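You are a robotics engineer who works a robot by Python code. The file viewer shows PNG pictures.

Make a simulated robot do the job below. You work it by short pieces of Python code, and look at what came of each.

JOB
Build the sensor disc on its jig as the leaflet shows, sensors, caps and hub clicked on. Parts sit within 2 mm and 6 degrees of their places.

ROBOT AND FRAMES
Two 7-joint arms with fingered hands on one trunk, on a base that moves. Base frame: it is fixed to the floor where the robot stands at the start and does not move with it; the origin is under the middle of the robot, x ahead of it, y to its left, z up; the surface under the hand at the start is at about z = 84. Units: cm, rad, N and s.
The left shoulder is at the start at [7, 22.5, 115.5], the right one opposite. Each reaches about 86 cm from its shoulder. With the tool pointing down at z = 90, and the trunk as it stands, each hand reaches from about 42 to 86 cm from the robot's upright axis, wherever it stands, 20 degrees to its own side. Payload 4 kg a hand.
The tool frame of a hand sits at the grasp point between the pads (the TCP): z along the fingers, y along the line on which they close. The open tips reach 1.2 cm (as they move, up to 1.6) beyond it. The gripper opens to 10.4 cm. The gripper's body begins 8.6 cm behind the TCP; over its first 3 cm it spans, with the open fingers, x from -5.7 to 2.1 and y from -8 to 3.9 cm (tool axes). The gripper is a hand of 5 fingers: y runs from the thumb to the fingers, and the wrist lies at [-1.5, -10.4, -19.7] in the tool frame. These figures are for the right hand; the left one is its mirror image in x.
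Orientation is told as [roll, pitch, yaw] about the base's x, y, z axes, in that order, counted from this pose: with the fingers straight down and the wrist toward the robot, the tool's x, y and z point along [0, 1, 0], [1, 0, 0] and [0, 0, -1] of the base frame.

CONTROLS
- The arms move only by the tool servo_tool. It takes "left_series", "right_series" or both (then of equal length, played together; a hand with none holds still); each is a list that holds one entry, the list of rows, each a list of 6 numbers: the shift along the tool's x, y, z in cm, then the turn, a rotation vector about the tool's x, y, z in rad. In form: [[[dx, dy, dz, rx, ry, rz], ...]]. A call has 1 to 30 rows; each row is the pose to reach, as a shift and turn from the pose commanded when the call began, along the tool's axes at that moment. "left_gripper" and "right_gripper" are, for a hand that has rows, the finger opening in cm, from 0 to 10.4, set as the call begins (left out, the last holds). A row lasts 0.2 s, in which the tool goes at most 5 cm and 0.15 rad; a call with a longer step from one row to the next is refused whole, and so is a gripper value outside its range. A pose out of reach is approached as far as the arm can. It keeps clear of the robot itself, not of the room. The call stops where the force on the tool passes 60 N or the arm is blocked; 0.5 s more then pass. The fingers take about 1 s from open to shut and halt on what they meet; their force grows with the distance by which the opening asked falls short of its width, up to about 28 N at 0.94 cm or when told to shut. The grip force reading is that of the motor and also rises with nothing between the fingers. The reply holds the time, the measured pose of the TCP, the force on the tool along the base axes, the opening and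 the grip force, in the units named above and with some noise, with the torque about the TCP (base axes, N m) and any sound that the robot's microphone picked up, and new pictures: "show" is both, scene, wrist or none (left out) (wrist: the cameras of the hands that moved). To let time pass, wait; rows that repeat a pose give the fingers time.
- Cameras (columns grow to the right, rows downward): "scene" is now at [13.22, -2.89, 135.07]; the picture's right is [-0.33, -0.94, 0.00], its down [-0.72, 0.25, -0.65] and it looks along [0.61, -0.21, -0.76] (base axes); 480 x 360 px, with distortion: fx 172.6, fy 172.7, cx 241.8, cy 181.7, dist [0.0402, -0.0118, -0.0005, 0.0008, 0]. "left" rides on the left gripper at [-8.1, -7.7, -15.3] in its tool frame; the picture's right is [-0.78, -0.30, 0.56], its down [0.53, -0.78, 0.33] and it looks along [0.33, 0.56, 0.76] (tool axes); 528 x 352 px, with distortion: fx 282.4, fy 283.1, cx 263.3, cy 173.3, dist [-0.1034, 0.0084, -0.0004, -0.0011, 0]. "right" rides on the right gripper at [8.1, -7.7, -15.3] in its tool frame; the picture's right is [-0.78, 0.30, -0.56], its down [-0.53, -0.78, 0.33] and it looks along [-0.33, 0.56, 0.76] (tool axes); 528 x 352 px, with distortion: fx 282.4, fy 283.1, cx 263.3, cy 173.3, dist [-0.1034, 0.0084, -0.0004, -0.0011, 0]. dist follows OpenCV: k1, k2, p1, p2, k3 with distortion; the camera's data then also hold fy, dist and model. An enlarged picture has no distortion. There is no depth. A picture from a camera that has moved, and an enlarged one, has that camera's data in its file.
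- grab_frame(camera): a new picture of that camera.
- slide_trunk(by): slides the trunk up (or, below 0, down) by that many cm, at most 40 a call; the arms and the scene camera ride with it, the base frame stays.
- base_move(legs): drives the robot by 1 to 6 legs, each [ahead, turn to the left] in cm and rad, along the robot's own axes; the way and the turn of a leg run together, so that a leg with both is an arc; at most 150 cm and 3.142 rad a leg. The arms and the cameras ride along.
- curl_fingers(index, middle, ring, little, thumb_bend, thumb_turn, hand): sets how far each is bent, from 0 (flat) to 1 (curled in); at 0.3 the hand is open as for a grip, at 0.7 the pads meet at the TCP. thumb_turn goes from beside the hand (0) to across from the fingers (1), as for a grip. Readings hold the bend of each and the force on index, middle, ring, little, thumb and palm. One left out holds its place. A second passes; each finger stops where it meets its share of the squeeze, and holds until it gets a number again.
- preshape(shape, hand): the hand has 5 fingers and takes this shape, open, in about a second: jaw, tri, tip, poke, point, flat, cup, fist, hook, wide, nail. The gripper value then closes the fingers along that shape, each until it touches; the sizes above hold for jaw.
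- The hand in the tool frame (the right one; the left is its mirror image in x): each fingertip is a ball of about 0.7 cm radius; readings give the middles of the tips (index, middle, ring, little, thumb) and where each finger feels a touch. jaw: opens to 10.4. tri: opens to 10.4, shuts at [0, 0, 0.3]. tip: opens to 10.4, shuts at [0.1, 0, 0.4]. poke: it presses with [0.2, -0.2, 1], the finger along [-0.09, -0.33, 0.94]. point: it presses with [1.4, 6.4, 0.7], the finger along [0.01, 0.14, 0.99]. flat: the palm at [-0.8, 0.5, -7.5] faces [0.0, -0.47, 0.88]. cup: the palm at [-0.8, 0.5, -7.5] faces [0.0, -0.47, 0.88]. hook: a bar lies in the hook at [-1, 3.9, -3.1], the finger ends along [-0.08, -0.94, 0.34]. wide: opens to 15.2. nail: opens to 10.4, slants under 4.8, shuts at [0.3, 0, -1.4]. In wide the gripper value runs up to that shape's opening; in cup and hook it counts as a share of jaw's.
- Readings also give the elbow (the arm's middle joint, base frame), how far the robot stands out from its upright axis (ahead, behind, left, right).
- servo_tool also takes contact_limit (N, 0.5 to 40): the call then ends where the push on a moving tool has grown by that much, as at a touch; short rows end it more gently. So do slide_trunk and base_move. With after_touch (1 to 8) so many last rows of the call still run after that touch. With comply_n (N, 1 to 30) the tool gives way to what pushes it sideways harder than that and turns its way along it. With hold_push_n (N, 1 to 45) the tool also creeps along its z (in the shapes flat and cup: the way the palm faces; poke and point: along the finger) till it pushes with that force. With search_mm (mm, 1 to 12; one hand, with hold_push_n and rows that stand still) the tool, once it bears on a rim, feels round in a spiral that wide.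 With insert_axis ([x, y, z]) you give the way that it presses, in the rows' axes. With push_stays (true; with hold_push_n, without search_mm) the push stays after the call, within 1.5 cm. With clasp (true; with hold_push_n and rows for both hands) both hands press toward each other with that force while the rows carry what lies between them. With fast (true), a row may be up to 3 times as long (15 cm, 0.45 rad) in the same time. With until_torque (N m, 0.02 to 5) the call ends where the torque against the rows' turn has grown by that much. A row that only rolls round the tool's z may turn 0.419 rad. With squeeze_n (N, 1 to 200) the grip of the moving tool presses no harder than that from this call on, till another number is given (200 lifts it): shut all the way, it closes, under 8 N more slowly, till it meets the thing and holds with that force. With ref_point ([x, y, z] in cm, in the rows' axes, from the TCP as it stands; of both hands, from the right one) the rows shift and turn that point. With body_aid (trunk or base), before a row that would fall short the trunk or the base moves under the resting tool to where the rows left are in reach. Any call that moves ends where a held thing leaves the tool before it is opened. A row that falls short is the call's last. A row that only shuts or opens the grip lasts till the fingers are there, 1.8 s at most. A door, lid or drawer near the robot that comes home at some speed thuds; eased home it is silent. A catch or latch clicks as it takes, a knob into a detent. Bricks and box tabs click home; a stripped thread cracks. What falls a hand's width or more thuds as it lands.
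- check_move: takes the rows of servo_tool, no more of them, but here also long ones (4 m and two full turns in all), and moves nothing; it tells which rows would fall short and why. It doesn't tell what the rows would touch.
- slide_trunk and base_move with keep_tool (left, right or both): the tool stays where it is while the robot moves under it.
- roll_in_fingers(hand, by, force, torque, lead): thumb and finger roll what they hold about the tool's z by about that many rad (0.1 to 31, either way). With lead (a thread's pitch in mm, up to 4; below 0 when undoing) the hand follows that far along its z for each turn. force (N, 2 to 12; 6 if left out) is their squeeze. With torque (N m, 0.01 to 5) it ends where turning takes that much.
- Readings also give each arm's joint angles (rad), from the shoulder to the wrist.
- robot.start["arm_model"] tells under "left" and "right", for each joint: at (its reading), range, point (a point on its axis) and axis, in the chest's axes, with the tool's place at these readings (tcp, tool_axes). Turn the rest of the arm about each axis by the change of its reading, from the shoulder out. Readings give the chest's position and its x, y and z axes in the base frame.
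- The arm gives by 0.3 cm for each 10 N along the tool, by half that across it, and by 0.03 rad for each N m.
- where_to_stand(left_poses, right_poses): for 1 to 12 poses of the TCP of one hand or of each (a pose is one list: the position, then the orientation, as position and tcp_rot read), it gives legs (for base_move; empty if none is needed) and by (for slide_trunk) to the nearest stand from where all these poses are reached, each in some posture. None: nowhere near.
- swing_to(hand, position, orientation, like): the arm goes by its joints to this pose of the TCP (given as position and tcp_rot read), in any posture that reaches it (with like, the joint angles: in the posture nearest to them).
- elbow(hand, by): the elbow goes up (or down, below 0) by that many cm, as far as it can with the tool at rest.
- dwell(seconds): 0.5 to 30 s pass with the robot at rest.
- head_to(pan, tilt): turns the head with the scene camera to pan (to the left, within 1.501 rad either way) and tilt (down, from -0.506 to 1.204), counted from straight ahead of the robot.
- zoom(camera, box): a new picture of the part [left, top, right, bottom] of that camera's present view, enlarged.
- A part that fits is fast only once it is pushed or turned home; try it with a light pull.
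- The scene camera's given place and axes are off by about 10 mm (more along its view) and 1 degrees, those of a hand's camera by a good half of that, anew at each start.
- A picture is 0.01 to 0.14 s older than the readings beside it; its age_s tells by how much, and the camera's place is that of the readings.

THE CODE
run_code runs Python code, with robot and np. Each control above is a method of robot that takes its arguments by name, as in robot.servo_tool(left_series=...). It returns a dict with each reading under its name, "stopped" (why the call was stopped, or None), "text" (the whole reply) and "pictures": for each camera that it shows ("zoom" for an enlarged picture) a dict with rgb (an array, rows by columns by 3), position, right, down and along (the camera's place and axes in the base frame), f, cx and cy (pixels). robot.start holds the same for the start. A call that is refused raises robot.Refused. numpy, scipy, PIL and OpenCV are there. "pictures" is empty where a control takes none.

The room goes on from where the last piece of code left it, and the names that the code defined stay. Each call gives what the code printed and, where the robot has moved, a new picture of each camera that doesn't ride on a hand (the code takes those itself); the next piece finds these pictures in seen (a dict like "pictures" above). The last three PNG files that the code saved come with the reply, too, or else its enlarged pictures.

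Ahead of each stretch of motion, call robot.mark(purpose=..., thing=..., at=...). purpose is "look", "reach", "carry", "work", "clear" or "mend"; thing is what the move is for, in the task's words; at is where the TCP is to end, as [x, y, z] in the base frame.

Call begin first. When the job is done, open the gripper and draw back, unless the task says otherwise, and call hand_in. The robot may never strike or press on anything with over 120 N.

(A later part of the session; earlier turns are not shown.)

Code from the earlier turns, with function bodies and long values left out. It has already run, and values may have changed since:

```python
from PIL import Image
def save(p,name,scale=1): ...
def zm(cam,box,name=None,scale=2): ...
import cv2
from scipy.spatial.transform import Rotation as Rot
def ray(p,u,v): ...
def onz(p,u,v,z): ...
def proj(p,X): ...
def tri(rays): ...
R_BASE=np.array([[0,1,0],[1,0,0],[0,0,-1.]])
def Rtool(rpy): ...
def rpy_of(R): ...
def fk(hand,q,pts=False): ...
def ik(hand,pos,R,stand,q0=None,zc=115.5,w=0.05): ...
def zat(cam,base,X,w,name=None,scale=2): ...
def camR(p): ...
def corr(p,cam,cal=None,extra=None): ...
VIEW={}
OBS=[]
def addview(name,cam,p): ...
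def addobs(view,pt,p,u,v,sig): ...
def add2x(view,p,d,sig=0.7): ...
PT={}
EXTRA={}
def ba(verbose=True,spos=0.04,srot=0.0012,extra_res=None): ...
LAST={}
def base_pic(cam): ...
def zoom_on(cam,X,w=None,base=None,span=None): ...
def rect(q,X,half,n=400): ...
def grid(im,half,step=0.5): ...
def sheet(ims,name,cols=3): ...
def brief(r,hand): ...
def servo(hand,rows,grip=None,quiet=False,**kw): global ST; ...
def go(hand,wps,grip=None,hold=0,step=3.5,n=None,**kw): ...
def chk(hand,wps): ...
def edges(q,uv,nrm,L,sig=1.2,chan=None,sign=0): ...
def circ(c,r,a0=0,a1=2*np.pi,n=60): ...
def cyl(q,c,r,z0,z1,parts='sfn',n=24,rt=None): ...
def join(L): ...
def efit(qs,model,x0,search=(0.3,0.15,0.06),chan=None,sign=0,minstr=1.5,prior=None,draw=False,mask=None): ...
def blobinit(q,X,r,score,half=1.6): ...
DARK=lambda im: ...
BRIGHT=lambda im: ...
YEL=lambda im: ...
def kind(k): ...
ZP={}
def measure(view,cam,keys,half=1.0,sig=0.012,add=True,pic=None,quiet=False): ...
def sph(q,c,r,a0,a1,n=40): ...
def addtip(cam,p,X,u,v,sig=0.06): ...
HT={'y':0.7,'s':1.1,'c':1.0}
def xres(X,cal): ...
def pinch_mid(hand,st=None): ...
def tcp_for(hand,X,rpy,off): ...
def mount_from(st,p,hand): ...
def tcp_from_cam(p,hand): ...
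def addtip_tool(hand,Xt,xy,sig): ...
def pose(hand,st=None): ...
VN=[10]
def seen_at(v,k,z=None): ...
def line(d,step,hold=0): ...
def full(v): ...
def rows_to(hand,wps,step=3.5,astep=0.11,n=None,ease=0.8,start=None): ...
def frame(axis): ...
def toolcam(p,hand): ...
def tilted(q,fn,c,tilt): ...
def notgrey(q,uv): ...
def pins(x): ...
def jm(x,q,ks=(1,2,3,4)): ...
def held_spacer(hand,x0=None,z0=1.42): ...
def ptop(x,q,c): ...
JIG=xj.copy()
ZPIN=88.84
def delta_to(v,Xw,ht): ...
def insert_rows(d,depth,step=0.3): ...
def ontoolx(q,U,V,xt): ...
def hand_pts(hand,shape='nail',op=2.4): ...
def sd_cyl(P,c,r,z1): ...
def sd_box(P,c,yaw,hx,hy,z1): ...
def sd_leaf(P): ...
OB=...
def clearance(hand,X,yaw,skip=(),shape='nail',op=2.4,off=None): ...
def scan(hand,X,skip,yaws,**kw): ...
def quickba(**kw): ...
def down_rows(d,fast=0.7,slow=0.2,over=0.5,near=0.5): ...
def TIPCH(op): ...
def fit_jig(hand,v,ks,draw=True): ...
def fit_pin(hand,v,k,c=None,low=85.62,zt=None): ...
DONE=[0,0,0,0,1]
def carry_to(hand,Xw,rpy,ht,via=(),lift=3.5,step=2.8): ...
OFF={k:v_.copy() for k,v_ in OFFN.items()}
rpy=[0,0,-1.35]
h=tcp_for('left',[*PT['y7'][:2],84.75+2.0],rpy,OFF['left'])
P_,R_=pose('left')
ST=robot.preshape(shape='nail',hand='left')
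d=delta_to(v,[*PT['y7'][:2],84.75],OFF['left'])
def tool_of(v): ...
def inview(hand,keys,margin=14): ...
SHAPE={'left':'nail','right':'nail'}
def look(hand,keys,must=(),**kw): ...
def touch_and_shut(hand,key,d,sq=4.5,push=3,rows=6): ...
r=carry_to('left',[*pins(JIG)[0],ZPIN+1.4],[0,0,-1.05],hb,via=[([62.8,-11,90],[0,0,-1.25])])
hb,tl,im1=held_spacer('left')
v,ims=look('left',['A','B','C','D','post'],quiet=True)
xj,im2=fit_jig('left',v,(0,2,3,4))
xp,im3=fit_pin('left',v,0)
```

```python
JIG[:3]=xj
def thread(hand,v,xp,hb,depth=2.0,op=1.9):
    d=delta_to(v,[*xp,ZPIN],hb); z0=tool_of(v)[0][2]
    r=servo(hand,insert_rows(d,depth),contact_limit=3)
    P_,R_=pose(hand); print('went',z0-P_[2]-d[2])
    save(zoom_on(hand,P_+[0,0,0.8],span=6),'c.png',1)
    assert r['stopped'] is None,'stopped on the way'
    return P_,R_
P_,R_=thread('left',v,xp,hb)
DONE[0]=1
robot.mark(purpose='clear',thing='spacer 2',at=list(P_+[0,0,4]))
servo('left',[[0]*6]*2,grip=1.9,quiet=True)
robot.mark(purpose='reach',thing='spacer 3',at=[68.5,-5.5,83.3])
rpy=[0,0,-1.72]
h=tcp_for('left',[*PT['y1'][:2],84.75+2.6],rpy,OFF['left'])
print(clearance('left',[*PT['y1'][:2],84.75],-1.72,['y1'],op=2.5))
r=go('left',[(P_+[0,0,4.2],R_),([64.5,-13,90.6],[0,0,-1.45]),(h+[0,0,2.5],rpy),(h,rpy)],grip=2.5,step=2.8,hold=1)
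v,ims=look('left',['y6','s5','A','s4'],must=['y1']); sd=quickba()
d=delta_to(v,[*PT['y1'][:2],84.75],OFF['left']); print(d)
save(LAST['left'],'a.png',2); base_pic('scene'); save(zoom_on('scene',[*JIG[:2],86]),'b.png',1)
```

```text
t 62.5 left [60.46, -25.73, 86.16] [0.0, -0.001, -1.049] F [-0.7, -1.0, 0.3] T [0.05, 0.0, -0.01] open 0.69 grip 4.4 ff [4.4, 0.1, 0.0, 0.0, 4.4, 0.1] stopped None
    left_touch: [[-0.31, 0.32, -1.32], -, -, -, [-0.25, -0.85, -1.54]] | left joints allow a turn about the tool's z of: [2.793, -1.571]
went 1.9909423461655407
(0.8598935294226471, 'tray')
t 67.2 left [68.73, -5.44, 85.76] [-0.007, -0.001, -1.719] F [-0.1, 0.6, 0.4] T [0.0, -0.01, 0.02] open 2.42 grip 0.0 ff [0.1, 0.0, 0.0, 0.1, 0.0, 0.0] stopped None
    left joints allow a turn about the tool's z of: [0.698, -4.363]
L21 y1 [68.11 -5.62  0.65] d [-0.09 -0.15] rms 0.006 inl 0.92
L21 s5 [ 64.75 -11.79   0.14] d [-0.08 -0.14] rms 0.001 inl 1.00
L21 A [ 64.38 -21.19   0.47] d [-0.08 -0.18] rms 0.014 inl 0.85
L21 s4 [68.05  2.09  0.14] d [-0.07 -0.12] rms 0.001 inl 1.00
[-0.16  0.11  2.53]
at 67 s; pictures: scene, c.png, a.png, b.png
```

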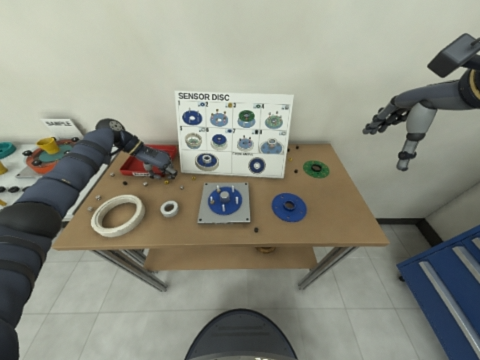

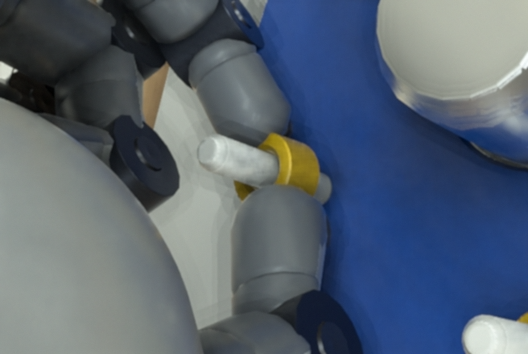

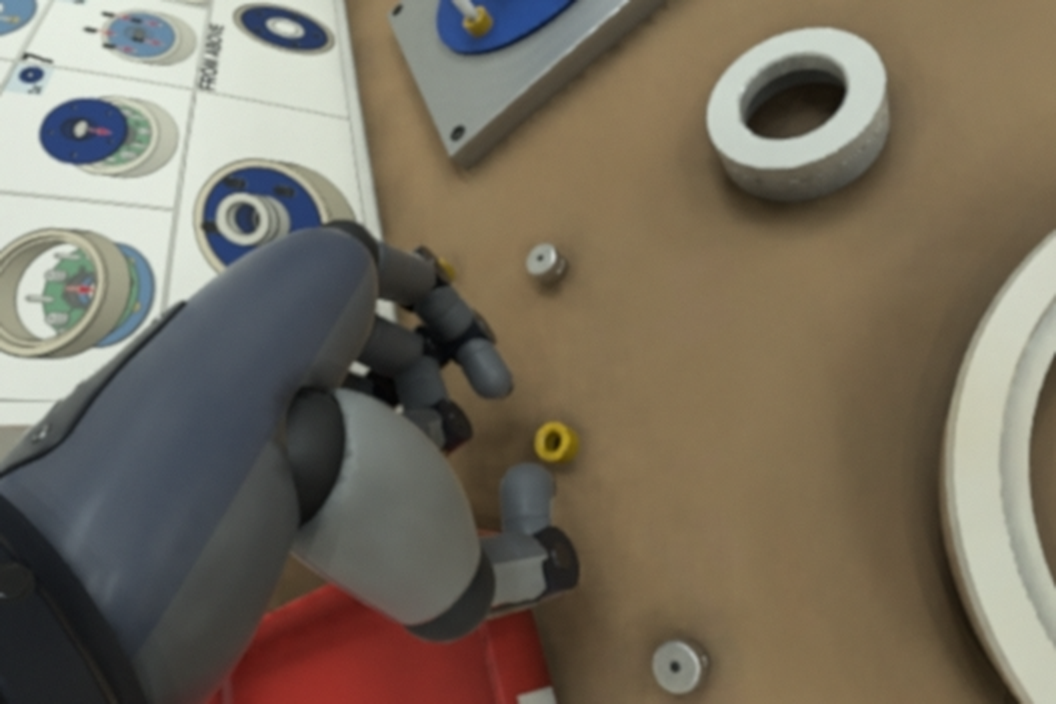

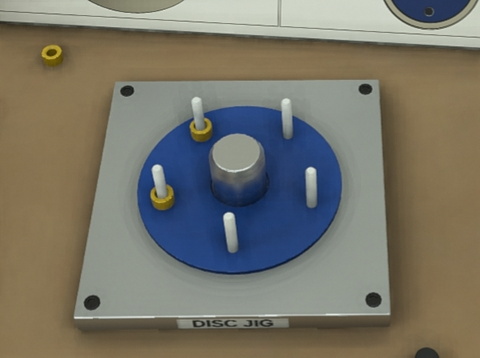

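```python
r=touch_and_shut('left','y1',d)
hb,tl,im1=held_spacer('left'); print(hb)
assert 0.55<r['left_opening']<1.2
del OB['y1']
robot.mark(purpose='carry',thing='spacer 3',at=[51.9,-27.2,86.6])
r=carry_to('left',[*pins(JIG)[3],ZPIN+1.4],[0,0,-1.5],hb,via=[([63,-12,90],[0,0,-1.65])],lift=4.5)
assert r['stopped'] is None
hb,tl,im1=held_spacer('left'); print(hb)
v,ims=look('left',['A','B','C','D','post','c2'],quiet=True); sd=quickba()
xp,im3=fit_pin('left',v,3)
sheet(im1+im3,'a.png',3); save(LAST['left'],'b.png',2)
print(delta_to(v,[*xp,ZPIN],hb),clearance('left',[*xp,ZPIN-2+.75],-1.5,['P4'],op=1.9))
```

```text
TCP [68.35 -5.47 83.4 ] off-centre [-0.02 -0.15] touch [[-0.66, 1.49, -0.72], None, None, None, None] True
t 71.2 left [68.42, -5.64, 83.34] [-0.006, 0.001, -1.719] F [0.1, 0.8, 4.1] T [-0.02, 0.01, 0.02] open 0.77 grip 4.5 ff [6.5, 0.1, 0.0, 0.0, 4.9, 0.0] stopped None
    left_mean force: [0.28, 0.01, 1.45] | left_touch: [[-0.31, 0.73, -1.0], -, -, -, [-0.35, -0.78, -1.31]] | right_mean force: [0.21, -0.16, 0.1] | left joints allow a turn about the tool's z of: [0.524, -2.967]
held [-0.193, -0.221, 0.656, -0.039, 0.094] rms 0.010 inl 0.51
[-0.25 -0.26 -0.72]
t 74.7 left [51.98, -27.46, 89.23] [0.0, 0.002, -1.499] F [0.2, -0.5, 0.6] T [-0.02, -0.01, 0.02] open 0.78 grip 4.3 ff [4.5, 0.0, 0.0, 0.0, 4.5, 0.0] stopped None
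    left_touch: [[-0.28, 0.51, -1.18], -, -, -, [-0.22, -0.79, -1.45]] | left joints allow a turn about the tool's z of: [2.967, -1.571]
held [-0.179, -0.221, 0.66, -0.048, 0.137] rms 0.014 inl 0.42
[-0.25 -0.27 -0.73]
L23 post [ 56.97 -26.98   1.33] d [0.98 0.74] rms 9.000 inl 0.00
pin [ 51.67 -27.09] d [0.02 0.06] rms 0.002 inl 0.98
[ 0.05 -0.02  1.15] (0.6368792544054046, 'post')
at 75 s; pictures: scene, a.png, b.png
```

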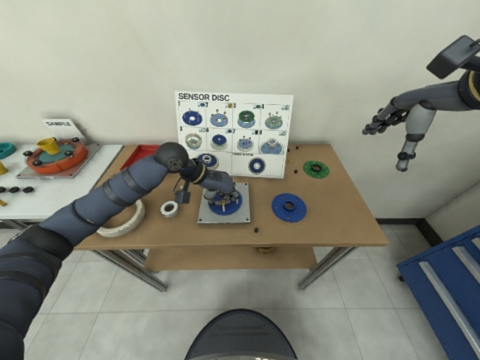

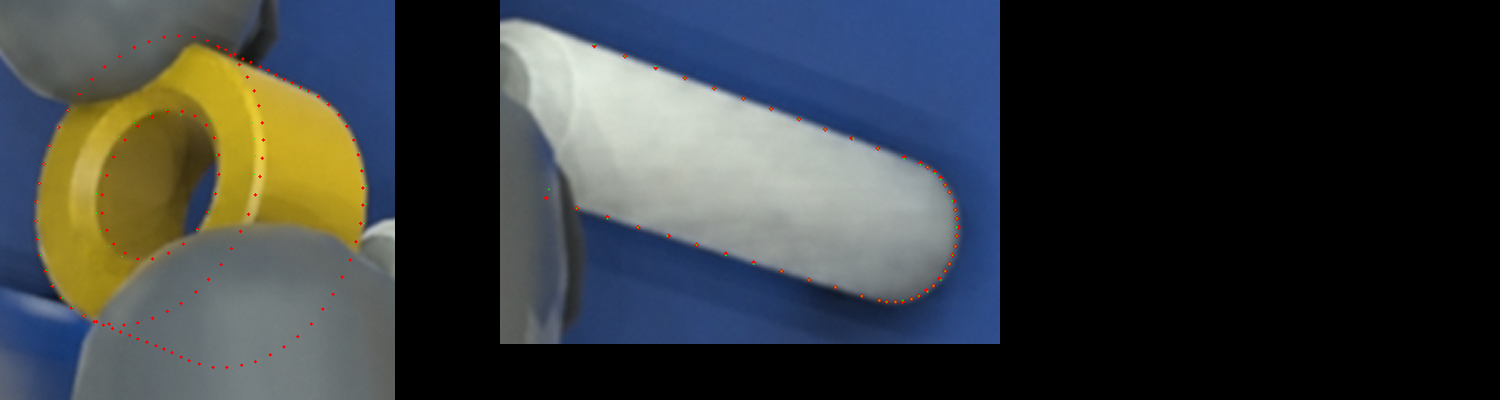

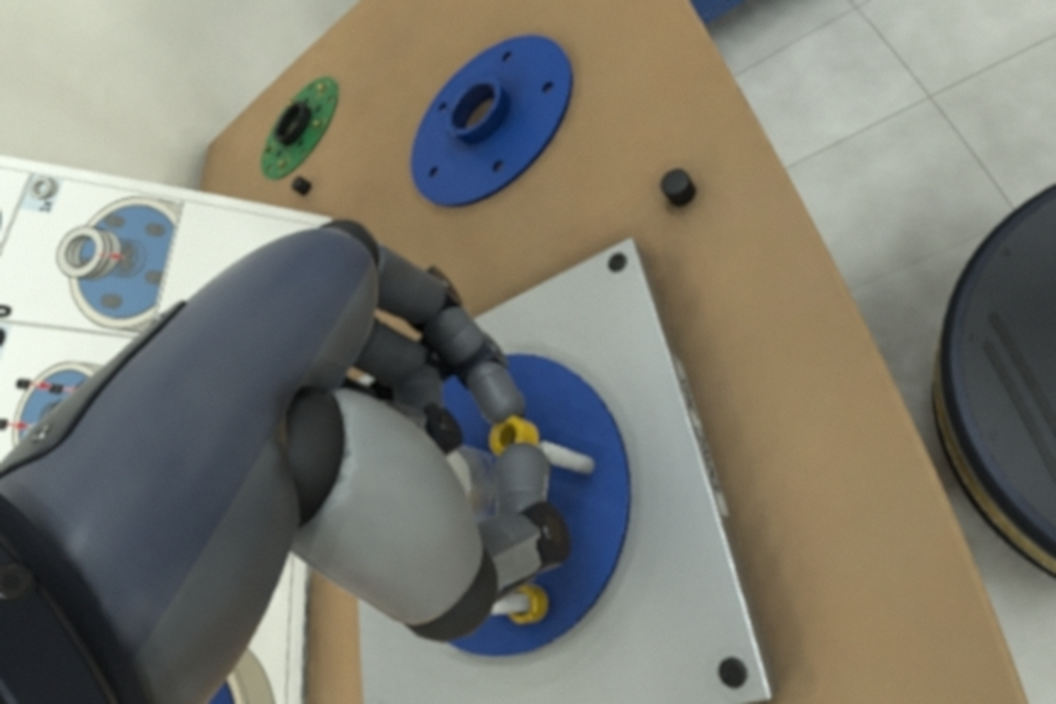

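```python
def rows_from(start,poses):
    p0,R0_=start; return [list(R0_.T@(np.array(p)-p0))+list(Rot.from_matrix(R0_.T@R).as_rotvec()) for p,R in poses]
def level_R(R,tl,k=1.0):
    ax=R@(R_BASE@Rot.from_rotvec([tl[0]*k,tl[1]*k,0]).apply([0,0,1.])); w=np.cross(ax,[0,0,1.]); s=np.linalg.norm(w)
    return Rot.from_rotvec(w/max(s,1e-9)*np.arcsin(s)).as_matrix()@R
def thread(hand,v,xp,hb,tl=(0,0),depth=2.0,k=0.7,step=0.3,lim=3):
    P,R=tool_of(v); Rg=level_R(R,tl,k); z=(P+R@hb)[2]; z1=min(z,ZPIN+0.6)
    at=lambda z:(np.array([xp[0],xp[1],z])-Rg@hb,Rg)
    Rh=R@Rot.from_rotvec(0.6*Rot.from_matrix(R.T@Rg).as_rotvec()).as_matrix(); X0=P+R@hb
    poses=[(X0*0.4+0.6*np.array([xp[0],xp[1],z1])-Rh@hb,Rh),at(z1)]
    n=int(np.ceil((z1-ZPIN+depth)/step)); poses+=[at(z1-(z1-ZPIN+depth)*(i+1)/n) for i in range(n)]
    r=servo(hand,rows_from((P,R),poses),contact_limit=lim)
    P_,R_=pose(hand); print('below the tip',ZPIN-(P_+R_@hb)[2])
    save(zoom_on(hand,P_+[0,0,0.8],span=6),'c.png',1)
    assert r['stopped'] is None,'stopped on the way'
    return P_,R_
P_,R_=thread('left',v,xp,hb,tl,depth=1.7)
DONE[3]=1
robot.mark(purpose='clear',thing='spacer 3',at=list(P_+[0,0,4]))
servo('left',[[0]*6]*2,grip=1.9,quiet=True)
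base_pic('scene'); save(zoom_on('scene',[*JIG[:2],86]),'b.png',1)
rpy=[0,0,1.02]
h=tcp_for('left',[*PT['y6'][:2],84.75+3.0],rpy,OFF['left'])
wp=[(P_+[0,0,4.2],R_),([56,-24,92],[0,0,-0.75]),([61,-20.5,92],[0,0,0.1]),(h+[-1,0,4.0],[0,0,.9]),(h,rpy)]
rows=rows_to('left',wp,step=2.8,astep=0.135); print(len(rows)); print(robot.check_move(left_series=[rows[:30].round(5).tolist()])['text'])
```

```text
t 77.2 left [51.89, -27.29, 86.39] [0.031, -0.096, -1.502] F [0.1, -0.1, 0.6] T [-0.02, -0.01, 0.03] open 0.77 grip 4.7 ff [3.5, 0.0, 0.0, 0.1, 4.1, 0.1] stopped None
    left_touch: [[-0.22, 0.36, -1.08], -, -, -, [-0.32, -0.73, -1.5]] | left joints allow a turn about the tool's z of: [2.967, -1.745]
below the tip 1.7016778163682034
33
every row is in reach
left fingertips at the last pose, as now bent (base frame): [[69.8, -14.5, 90.0], [67.6, -15.5, 93.4], [66.2, -14.8, 94.3], [65.2, -14.3, 94.8], [67.8, -17.3, 90.1]]
at 79 s; pictures: scene, c.png, b.png
```

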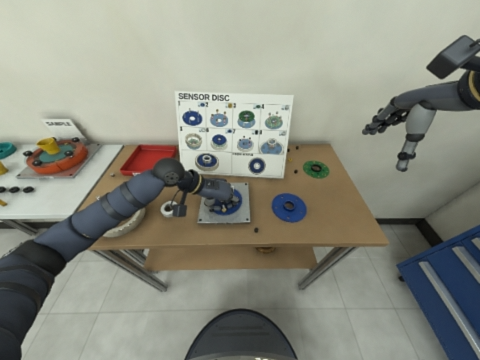

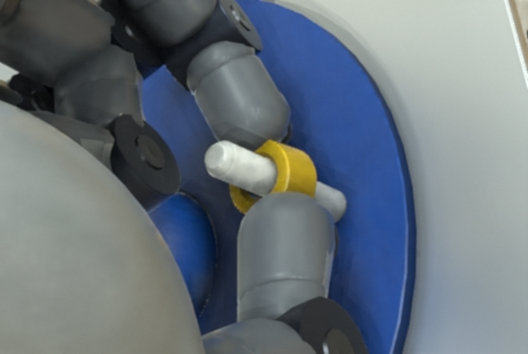

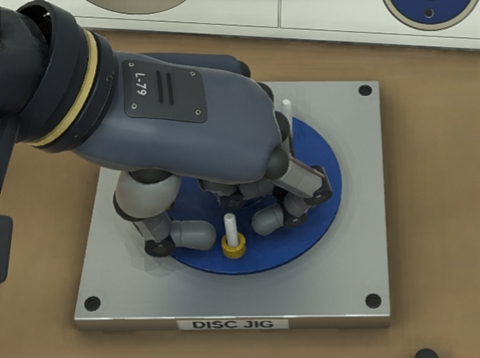

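```python
def path_clear(hand,rows,start,skip=(),op=2.4):
    p0,R0_=start; P,rr=hand_pts(hand,SHAPE[hand],op); out=[]
    for i,rw in enumerate(rows):
        p=p0+R0_@rw[:3]; R=R0_@Rot.from_rotvec(rw[3:]).as_matrix(); W=p+P@R.T
        d={k:float((f(W)-rr).min()) for k,f in OB.items() if k not in skip}; k=min(d,key=d.get); out.append('%d:%.1f%s'%(i+1,d[k],k))
    print(' '.join(out))
st=pose('left'); rows=rows_to('left',wp,n=26,ease=0.5); print(len(rows)); path_clear('left',rows,st,['P4'])
robot.mark(purpose='reach',thing='spacer 4',at=[69,-15.6,83.3])
assert len(rows)<=29
r=servo('left',np.vstack([rows,rows[-1]]),grip=2.3)
print(r['left_joint angles'])
v,ims=look('left',['s5','A','B','s4','post'],must=['y6']); sd=ba(extra_res=xres,spos=0.1,srot=0.002)
d=delta_to(v,[*PT['y6'][:2],84.75],OFF['left']); print(d)
save(LAST['left'],'a.png',2); base_pic('scene'); save(zoom_on('scene',PT['y6']),'b.png',2)
```

```text
28
1:1.9P3 2:3.3P3 3:3.7P3 4:3.8P3 5:3.9P3 6:3.9post 7:3.9post 8:3.9post 9:4.0post 10:4.0P5 11:4.0P5 12:3.9P1 13:4.1P1 14:4.2P5 15:4.3P5 16:4.3P5 17:4.5P5 18:4.8P5 19:5.3P5 20:6.0P5 21:6.4P1 22:6.4leaflet 23:5.9leaflet 24:5.3leaflet 25:4.8leaflet 26:4.3leaflet 27:3.3leaflet 28:2.2plate
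t 84.8 left [69.13, -15.76, 86.21] [0.007, 0.002, 1.021] F [-1.4, -0.1, 1.0] T [-0.01, -0.01, 0.0] open 2.26 grip 0.2 ff [0.0, 0.0, 0.0, 0.0, 0.0, 0.1] stopped None
    left joints allow a turn about the tool's z of: [3.316, -1.222]
[1.082, 0.335, -1.093, 1.361, 0.419, -1.969, 1.812]
L24 y6 [ 69.18 -15.79   0.64] d [-0.    0.02] rms 0.009 inl 0.85
scene [ 0.27 -0.63  0.47] [0.65 0.71 0.51] sd [0.15 0.13 0.17] [0.11 0.13 0.13]
left [-0.17  0.17  0.48] [-0.56  0.48  0.32] sd [0.05 0.05 0.08] [0.11 0.09 0.13]
right [ 0.35 -0.17  1.25] [-0.28 -0.27  0.21] sd [0.22 0.22 0.18] [0.23 0.21 0.19]
old [-0.06 -0.09  0.  ] rms 0.27826322502100065
worst [('R1', 'pcb', [-0.1, -1.1]), ('R0', 'post', [1.1, 0.0]), ('R1', 'lfR', [-0.2, 1.0]), ('S0', 'lfR', [-0.9, -0.6]), ('S0', 'lfL', [0.8, 0.2])]
[ 0.06 -0.08  2.91]
at 85 s; pictures: scene, a.png, b.png
```

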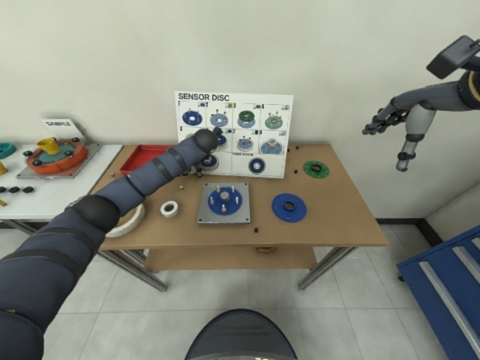

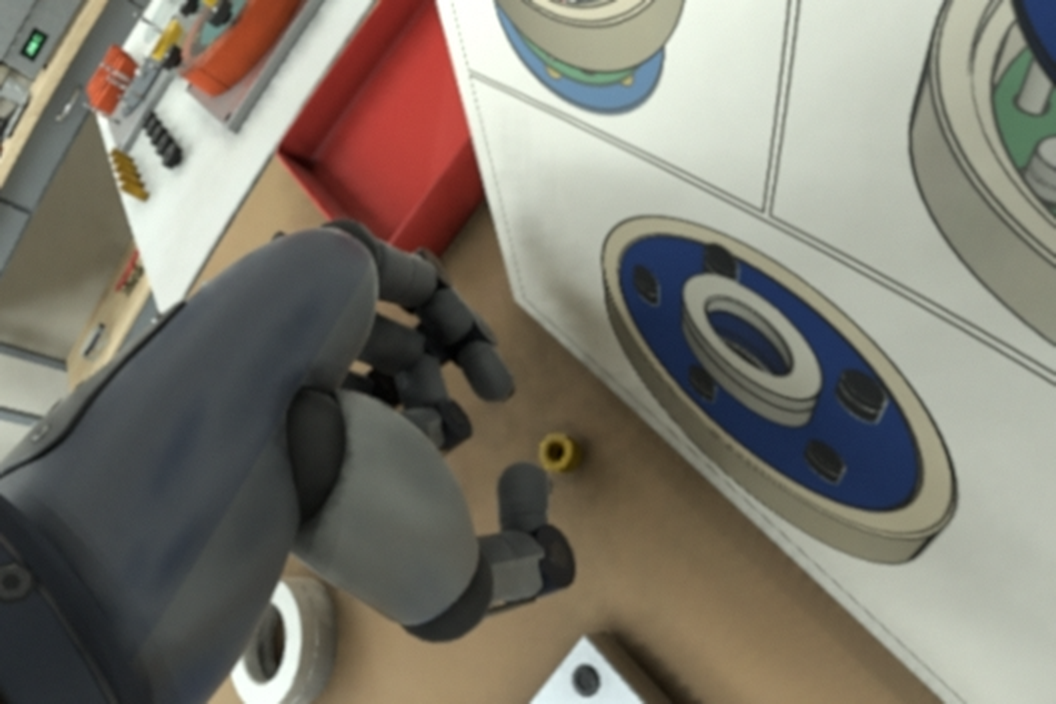

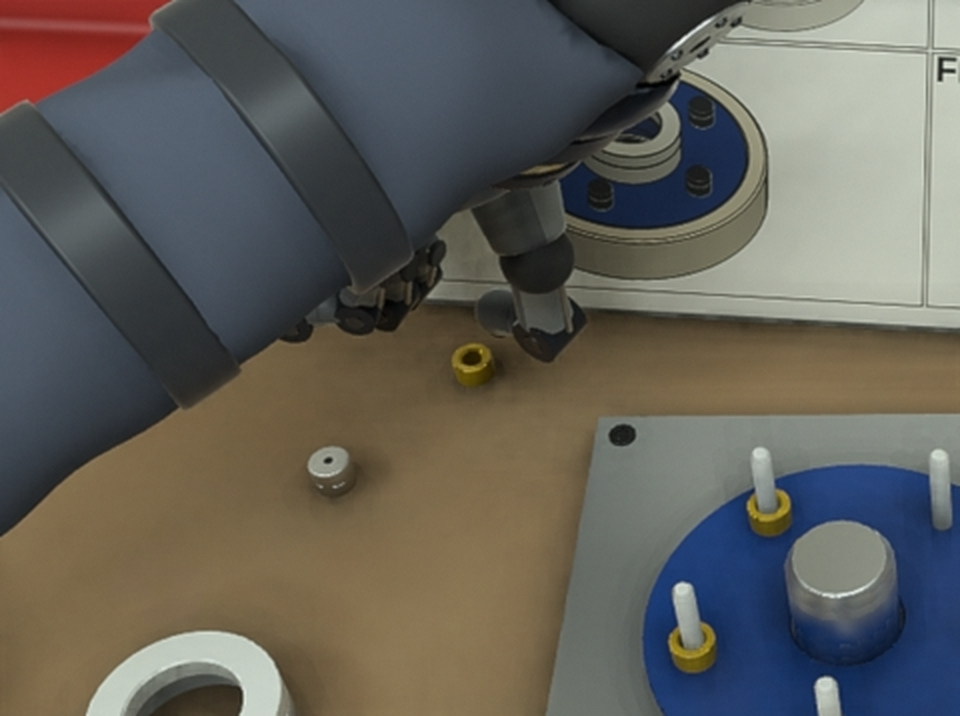

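```python
r=touch_and_shut('left','y6',d)
hb,tl,im1=held_spacer('left'); print(hb)
assert 0.55<r['left_opening']<1.2
del OB['y6']
robot.mark(purpose='carry',thing='spacer 4',at=[59.3,-30.6,86.6])
P_,R_=pose('left'); rpy=[0,0,0.72]; tgt=tcp_for('left',[*pins(JIG)[1],ZPIN+1.4],rpy,hb)
wp=[(P_+[0,0,3.5],R_),([65.5,-21,90],[0,0,.92]),(tgt,rpy)]
print(chk('left',wp)); path_clear('left',rows_to('left',wp,step=2.8),(P_,R_),op=1.0)
r=go('left',wp,step=2.8,hold=1)
assert r['stopped'] is None
hb,tl,im1=held_spacer('left'); print(hb)
v,ims=look('left',['A','B','C','D','post','c2'],quiet=True); sd=quickba()
xp,im3=fit_pin('left',v,1)
sheet(im1+im3,'a.png',3); save(LAST['left'],'b.png',2)
print(delta_to(v,[*xp,ZPIN],hb),clearance('left',[*xp,ZPIN-1.7+.75],.72,['P2'],op=1.9),r['left_joint angles'])
```

```text
TCP [ 68.92 -15.59  83.38] off-centre [-0.06  0.  ] touch [[-0.7, 1.38, -0.77], None, None, None, None] True
t 89.4 left [68.91, -15.7, 83.37] [0.006, -0.001, 1.02] F [-0.2, 0.0, 1.9] T [0.05, -0.03, 0.05] open 0.83 grip 4.9 ff [6.7, 0.0, 0.1, 0.0, 4.0, 0.0] stopped None
    left_mean force: [0.46, 0.21, 2.97] | left_touch: [[-0.42, 0.77, -1.12], -, -, -, [-0.37, -0.7, -1.54]] | right_mean force: [-0.09, -0.02, -0.04] | left joints allow a turn about the tool's z of: [3.316, -1.047]
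held [-0.14, -0.352, 0.659, -0.015, 0.078] rms 0.011 inl 0.55
[-0.36 -0.2  -0.72]
every row is in reach
left fingertips at the last pose, as now bent (base frame): [[60.3, -30.3, 90.8], [58.4, -30.2, 95.0], [57.2, -29.1, 95.7], [56.4, -28.3, 96.3], [58.5, -31.7, 91.0]]
1:1.5plate 2:2.2leaflet 3:2.9leaflet 4:4.1leaflet 5:4.4P1 6:2.6P1 7:2.2P1 8:2.1P2 9:1.7P2 10:1.6P2 11:1.6P2
t 92.0 left [59.3, -30.55, 89.42] [-0.003, -0.003, 0.721] F [-0.8, 0.8, -0.8] T [0.0, -0.01, 0.02] open 0.75 grip 4.0 ff [3.4, 0.0, 0.0, 0.0, 3.4, 0.1] stopped None
    left_touch: [[-0.33, 0.53, -1.25], -, -, -, [-0.42, -0.75, -1.52]] | left joints allow a turn about the tool's z of: [4.712, -1.047]
held [-0.206, -0.346, 0.66, -0.076, 0.093] rms 0.013 inl 0.52
[-0.4  -0.27 -0.72]
pin [ 59.31 -30.74] d [-0.11  0.19] rms 0.005 inl 1.00
[0.23 0.18 1.34] (0.919999999999996, 'post') [1.435, 0.166, -1.602, 1.587, 0.913, -1.916, 2.178]
at 92 s; pictures: scene, a.png, b.png
```

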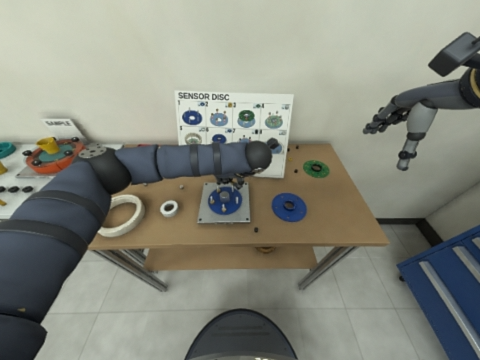

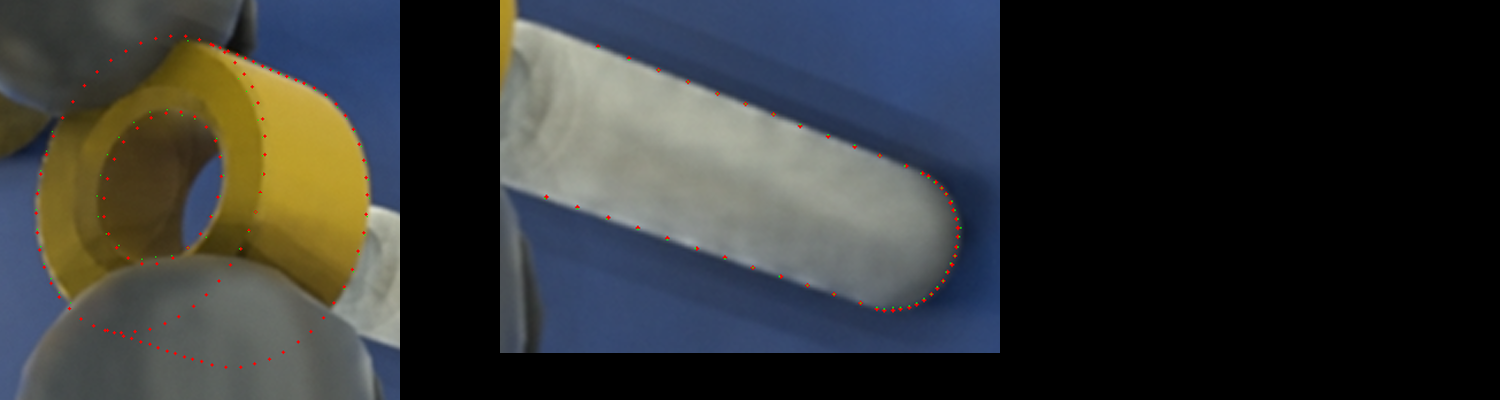

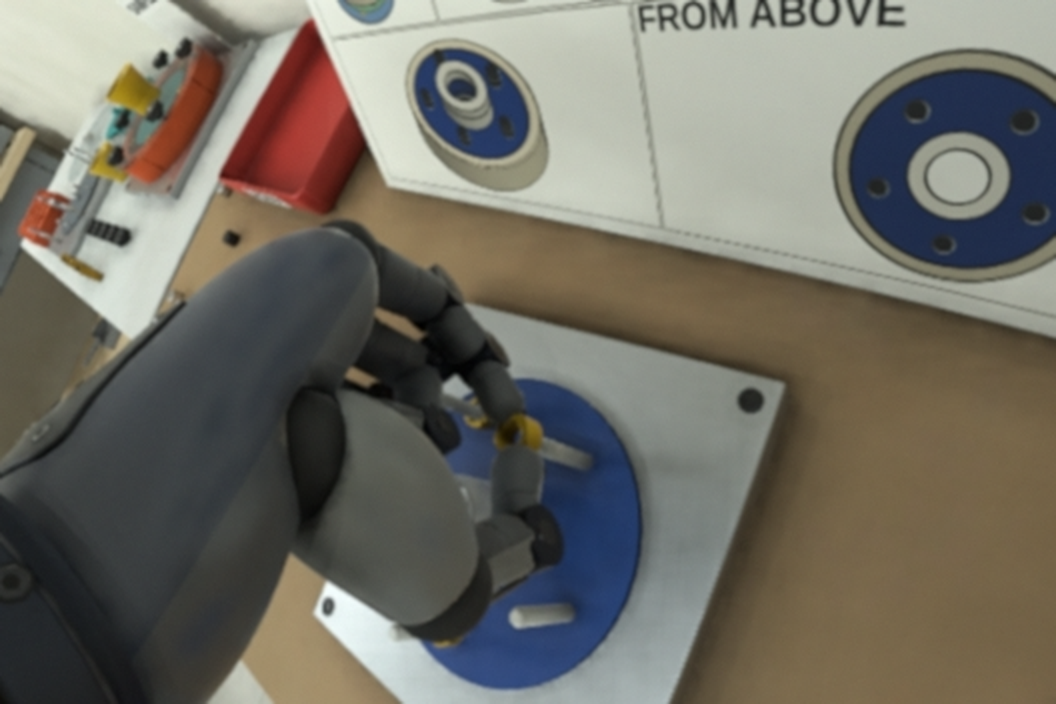

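```python
base_pic('scene'); VN[0]+=1; vs='S%d'%VN[0]; measure(vs,'scene',['A','B','C','D','post'],quiet=True); sd=quickba()
ps=zoom_on('scene',[*JIG[:2],86.5]); qs=corr(ps,'scene',extra=EXTRA[vs]); qs['ks']=(2,3,4,0)
pj=zoom_on('left',[*JIG[:2],86.8],span=11.5); qj=corr(pj,'left',extra=EXTRA[v]); qj['ks']=(1,2)
def m(x,q): return join([cyl(q,pins(x)[k],JIG[6],x[4] if not DONE[k] else 87,88.4,'s' if DONE[k] else 'sn',n=20) for k in q['ks']])
x,rms,inl,im=efit([qs,qj],m,JIG[:5],search=(.25,.15,.08,.05),prior=[.3,.3,.05,.1,.3],draw=500); print(x.round(3).tolist(),rms,inl,PT['post'])
# rim of the disc, far side only, in three older views and this one
qq=[corr(ZP[(w,'jig')],'left',extra=EXTRA[w]) for w in ('L13','L20')]+[qj,qs]
def rim(x,q):
    az=np.arctan2(*(x[:2]-q['position'][:2])[::-1]); return circ([x[0],x[1],x[3]],x[2],az-2.0,az+2.0,60)
xr,rms,inl,im2=efit(qq,rim,[56.0,-27.7,6.0,85.7],search=(.25,.15,.08,.05),draw=400); print(xr,rms,inl)
sheet(im+im2,'a.png',3)
```

```text
[56.057, -27.685, 0.488, 4.511, 85.796] 0.008378029643098328 0.9111111111111111 [ 55.99 -27.66  88.76]
[ 56.07 -27.68   6.    85.65] 0.011736207729006496 0.6583333333333333
at 92 s; pictures: a.png
```

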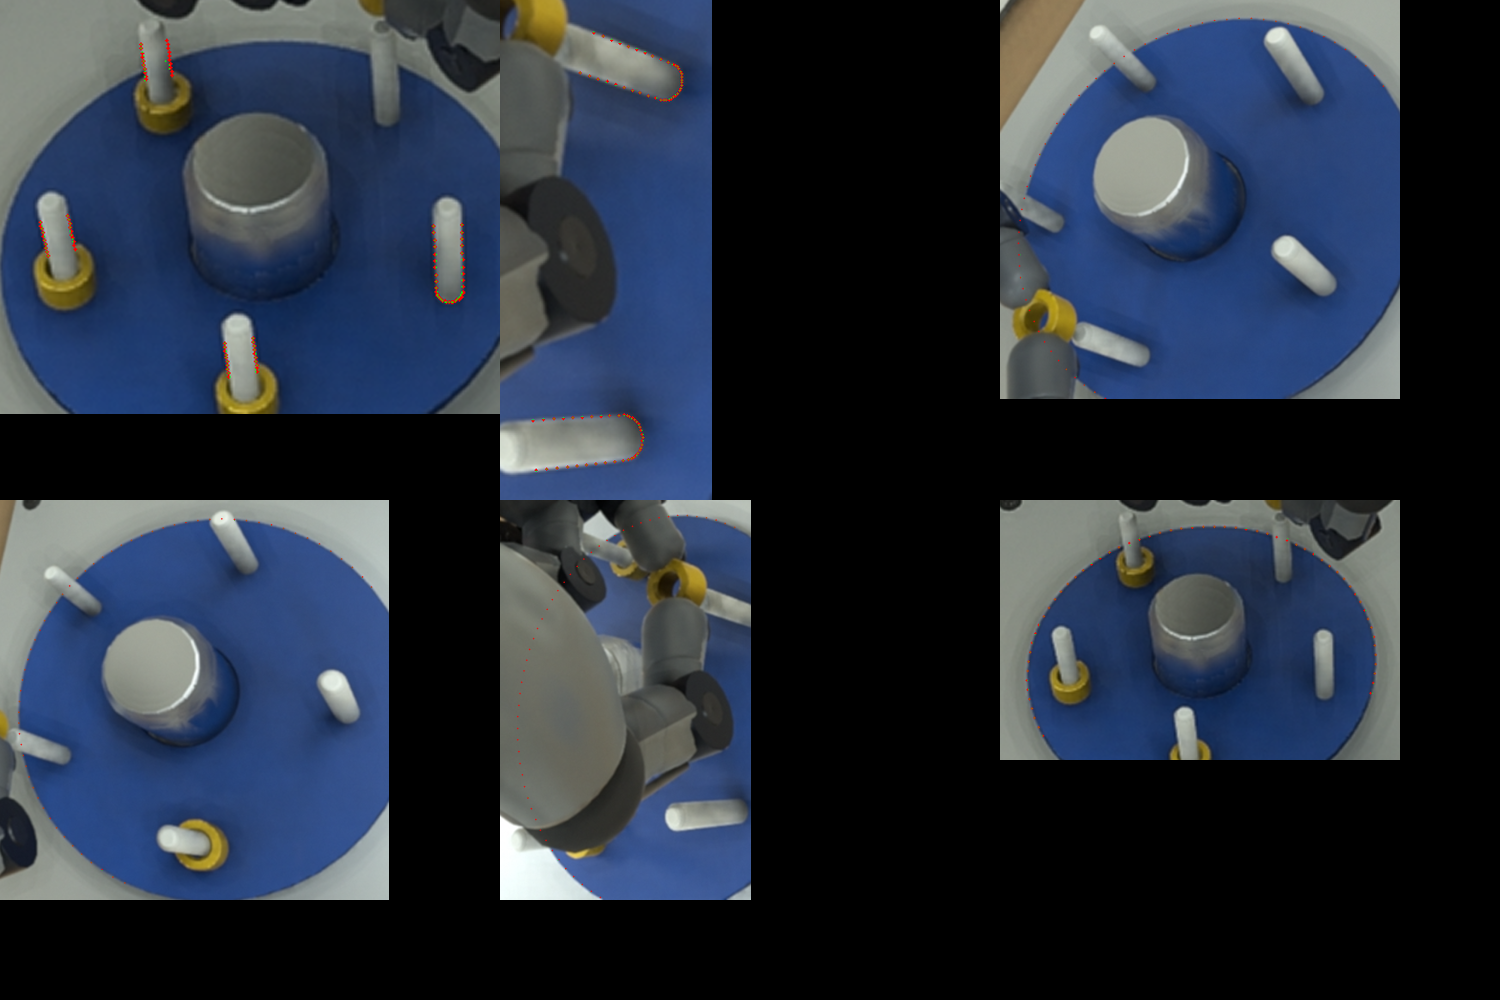

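```python
JIG[:5]=[56.06,-27.685,0.488,4.51,85.72]; ZPIN=88.94
xp,im3=fit_pin('left',v,1,low=85.72)
P_,R_=thread('left',v,xp,hb,tl,depth=1.7,k=0.6)
DONE[1]=1
robot.mark(purpose='clear',thing='spacer 4',at=list(P_+[0,0,4]))
servo('left',[[0]*6]*2,grip=1.9,quiet=True)
base_pic('scene'); save(zoom_on('scene',[*JIG[:2],86]),'b.png',1)
base_pic('right'); print(PT['y5'],PT['c3'],PT['c5'])
print('y5'); scan('right',[*PT['y5'][:2],84.75],['y5'],np.arange(-.4,.61,.1))
print('P3'); scan('right',[*pins(JIG)[2],ZPIN-1.7+.75],['P3'],np.arange(-.8,.61,.1),op=1.9)
for k in ('s4','s5','s1','s2','s3'):
    print(k); scan('left',[*PT[k][:2],84.75],[k],np.arange(-1.6,1.01,.2))
```

```text
pin [ 59.3  -30.79] d [-0.    0.03] rms 0.004 inl 1.00
t 94.4 left [59.22, -30.43, 86.45] [0.04, -0.049, 0.72] F [-1.0, 0.4, -0.1] T [0.0, -0.04, 0.01] open 0.8 grip 4.7 ff [4.2, 0.0, 0.0, 0.0, 4.3, 0.0] stopped None
    left_touch: [[-0.27, 0.55, -1.36], -, -, -, [-0.26, -0.68, -1.52]] | left joints allow a turn about the tool's z of: [4.538, -1.222]
below the tip 1.716969666837386
[ 75.45 -57.86  84.71] [ 67.87 -57.89  85.02] [ 82.06 -59.02  85.01]
y5
-0.4:-1.5 leaflet  -0.3:-0.7 leaflet  -0.2:0.0 leaflet  -0.1:0.7 leaflet  -0.0:1.3 leaflet  0.1:1.4 leaflet  0.2:1.0 leaflet  0.3:0.5 leaflet  0.4:0.1 leaflet  0.5:-0.2 leaflet  0.6:-0.6 leaflet
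P3
-0.8:0.8 P4  -0.7:1.1 P4  -0.6:1.5 P4  -0.5:1.9 P4  -0.4:1.7 P2  -0.3:1.3 P2  -0.2:0.9 P2  -0.1:0.6 P2  -0.0:0.3 P2  0.1:0.2 P2  0.2:0.2 P2  0.3:0.3 P2  0.4:0.5 post  0.5:0.1 post  0.6:-0.3 post
s4
-1.6:-0.2 tray  -1.4:-0.4 tray  -1.2:-0.5 tray  -1.0:-0.5 tray  -0.8:-0.7 tray  -0.6:-1.0 tray  -0.4:-1.2 tray  -0.2:-1.2 tray  -0.0:-1.2 tray  0.2:-1.1 tray  0.4:-0.9 tray  0.6:-0.3 tray  0.8:0.4 tray  1.0:1.3 tray
s5
-1.6:3.1 plate  -1.4:3.2 plate  -1.2:3.4 leaflet  -1.0:3.6 leaflet  -0.8:2.9 hub  -0.6:2.3 hub  -0.4:1.9 hub  -0.2:1.8 hub  -0.0:2.0 hub  0.2:2.4 hub  0.4:3.1 hub  0.6:3.9 hub  0.8:3.7 hub  1.0:3.3 hub
s1
-1.6:-1.3 tray  -1.4:-1.6 tray  -1.2:-1.2 tray  -1.0:-0.9 tray  -0.8:-0.3 tray  -0.6:0.5 tray  -0.4:1.4 tray  -0.2:2.4 tray  -0.0:3.0 tray  0.2:2.7 tray  0.4:2.3 tray  0.6:1.9 tray  0.8:1.4 tray  1.0:0.8 tray
s2
-1.6:2.5 ring  -1.4:3.3 ring  -1.2:3.0 s3  -1.0:2.5 s3  -0.8:1.8 s3  -0.6:1.0 s3  -0.4:0.2 s3  -0.2:-0.4 s3  -0.0:-0.7 s3  0.2:-0.2 s3  0.4:0.6 s3  0.6:1.3 ring  0.8:1.0 ring  1.0:1.0 ring
s3
-1.6:-0.7 ring  -1.4:-0.1 ring  -1.2:0.7 ring  -1.0:1.6 s2  -0.8:1.3 s2  -0.6:0.9 s2  -0.4:0.2 s2  -0.2:-0.3 s2  -0.0:-0.3 s2  0.2:0.2 s2  0.4:0.9 s2  0.6:0.4 ring  0.8:-0.3 ring  1.0:-0.8 ring
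at 96 s; pictures: scene, c.png, b.png
```

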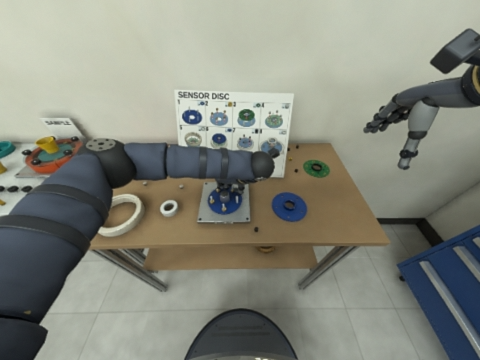

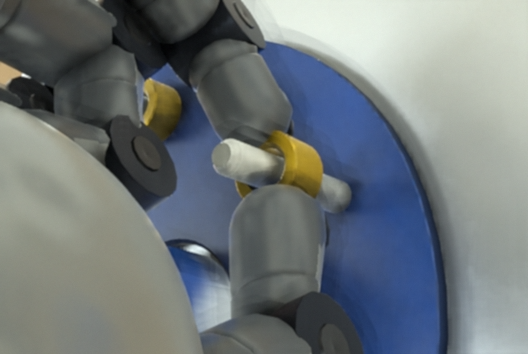

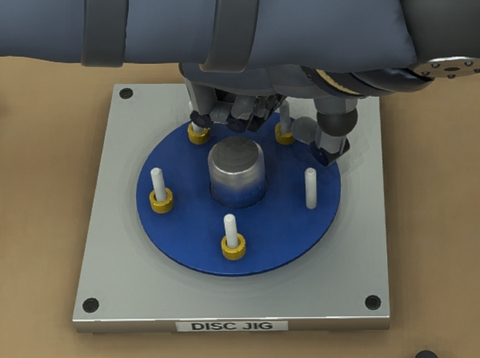

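```python
def go2(wl,wr,gl=None,gr=None,hold=1,n=None,check=False,**kw):
    global ST
    sl,sr=pose('left'),pose('right')
    N=n or max(len(rows_to('left',wl,start=sl)),len(rows_to('right',wr,start=sr)))
    while True:
        a=rows_to('left',wl,n=N,start=sl); b=rows_to('right',wr,n=N,start=sr)
        if len(a)==len(b): break
        N=max(len(a),len(b))
    if hold: a=np.vstack([a]+[a[-1]]*hold); b=np.vstack([b]+[b[-1]]*hold)
    args=dict(left_series=[a.round(5).tolist()],right_series=[b.round(5).tolist()])
    if check:
        print(len(a),robot.check_move(**args)['text']); path_clear('left',a,sl); path_clear('right',b,sr); return
    if gl is not None: args['left_gripper']=gl
    if gr is not None: args['right_gripper']=gr
    ST=robot.servo_tool(**args,**kw); brief(ST,'left'); brief(ST,'right'); return ST
P_,R_=pose('left')
wl=[(P_+[0,0,4.5],R_),([61,-21,93.5],[0,0,-0.1]),([64.9,-11.6,94],[0,0,-0.9])]
rpy=[0,0,0.06]; h=tcp_for('right',[*PT['y5'][:2],84.75+6.0],rpy,OFF['right'])
wr=[([62,-59.5,99],[0,0,0]),(h,rpy)]
go2(wl,wr,check=True)
robot.mark(purpose='reach',thing='spacer 5',at=[75.4,-58.1,83.3])
ST=robot.preshape(shape='nail',hand='right')
r=go2(wl,wr,gl=2.5,gr=2.5)
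print(r['right_fingertips'],r['right_joint angles'])
v,ims=look('right',['c3','c4','c5','B'],must=['y5'])
save(LAST['right'],'a.png',2)
P_,R_=pose('right'); p=zoom_on('right',P_+R_@OFF['right'],span=6); q=corr(p,'right'); im=cv2.resize(p['rgb'],None,fx=2,fy=2,interpolation=cv2.INTER_CUBIC); ZP[('tips','right')]=p
for i in (0,4):
    X=P_+R_@np.array(r['right_fingertips'][i]); print(proj(q,X)*2)
    for a in proj(q,sph(q,X,0.7,0,6.28)[0]): cv2.circle(im,(int(a[0]*2+1),int(a[1]*2+1)),1,(255,0,0),-1)
Image.fromarray(im).save('b.png'); save(base_pic('left'),'c.png',1)
```

```text
24 right hand would fall short: row 19, 20, 21, 22, 23, 24 (row 19: joint 1, 2 at its end (1 is at the shoulder); short by 1.7 cm and 0.0 rad; another posture of the arm reaches the last pose; with body_aid the robot looks for a place from which the rows are in reach)
left fingertips at the last pose, as now bent (base frame): [[65.6, -13.1, 95.3], [65.3, -10.8, 98.8], [66.2, -9.4, 99.8], [67.0, -8.7, 100.4], [63.5, -10.3, 95.5]]
right fingertips at the last pose, as now bent (base frame): [[81.2, -57.1, 89.0], [81.4, -58.8, 88.9], [81.5, -60.5, 89.2], [81.4, -62.0, 91.1], [69.6, -58.4, 89.1]]
1:0.7P2 2:1.2P2 3:2.5P2 4:3.2P2 5:3.6P2 6:3.9P2 7:4.3P2 8:4.6post 9:4.9post 10:5.2post 11:5.2P5 12:5.7P5 13:6.6P5 14:7.8P5 15:9.1P5 16:9.3leaflet 17:9.2hub 18:9.2hub 19:9.1leaflet 20:9.0leaflet 21:8.9leaflet 22:8.7leaflet 23:8.6leaflet 24:8.6leaflet
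1:27.9leaflet 2:27.1leaflet 3:26.1leaflet 4:24.7leaflet 5:23.2leaflet 6:21.4leaflet 7:19.5leaflet 8:17.5leaflet 9:15.4leaflet 10:13.2leaflet 11:11.0leaflet 12:8.9leaflet 13:7.0leaflet 14:5.4leaflet 15:4.4leaflet 16:3.9leaflet 17:3.4leaflet 18:2.9leaflet 19:2.5leaflet 20:2.2leaflet 21:1.9leaflet 22:1.7leaflet 23:1.6leaflet 24:1.6leaflet
t 102.4 left [63.86, -13.51, 93.89] [-0.004, -0.002, -0.73] F [-0.5, -0.5, -0.2] T [-0.01, -0.01, 0.0] open 2.59 grip 0.1 ff [0.1, 0.0, 0.1, 0.0, 0.0, 0.0] stopped None
    right hand out of reach, approached as far as the arm can: row 19 (row 19: joint 1, 2 at its end (1 is at the shoulder); short by 1.7 cm and 0.0 rad) | left joints allow a turn about the tool's z of: [2.967, -3.142] | right joints allow a turn about the tool's z of: [0.0, 0.0]
t 102.4 right [71.13, -58.5, 92.29] [-0.001, -0.002, 0.044] F [-0.3, -0.3, 0.2] T [0.01, -0.04, 0.0] open 2.52 grip 0.1 ff [0.1, 0.1, 0.0, 0.0, 0.0, 0.0] stopped None
    right hand out of reach, approached as far as the arm can: row 19 (row 19: joint 1, 2 at its end (1 is at the shoulder); short by 1.7 cm and 0.0 rad) | left joints allow a turn about the tool's z of: [2.967, -3.142] | right joints allow a turn about the tool's z of: [0.0, 0.0]
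[[0.25, 1.93, -1.42], [-0.89, -0.42, -4.71], [-2.53, -0.69, -5.48], [-3.56, -0.87, -6.26], [0.26, -2.0, -1.49]] [-1.148, 2.569, 0.719, 1.365, 1.665, -0.518, 0.668]
R28 y5 [ 75.38 -57.96   0.65] d [-0.07 -0.1 ] rms 0.005 inl 1.00
R28 c3 [ 67.78 -57.97   0.64] d [-0.09 -0.08] rms 0.008 inl 0.88
R28 c5 [ 82.02 -59.13   0.64] d [-0.04 -0.11] rms 0.008 inl 1.00
[[581.06 159.21]]
[[458.3  556.01]]
at 102 s; pictures: scene, a.png, b.png, c.png
```

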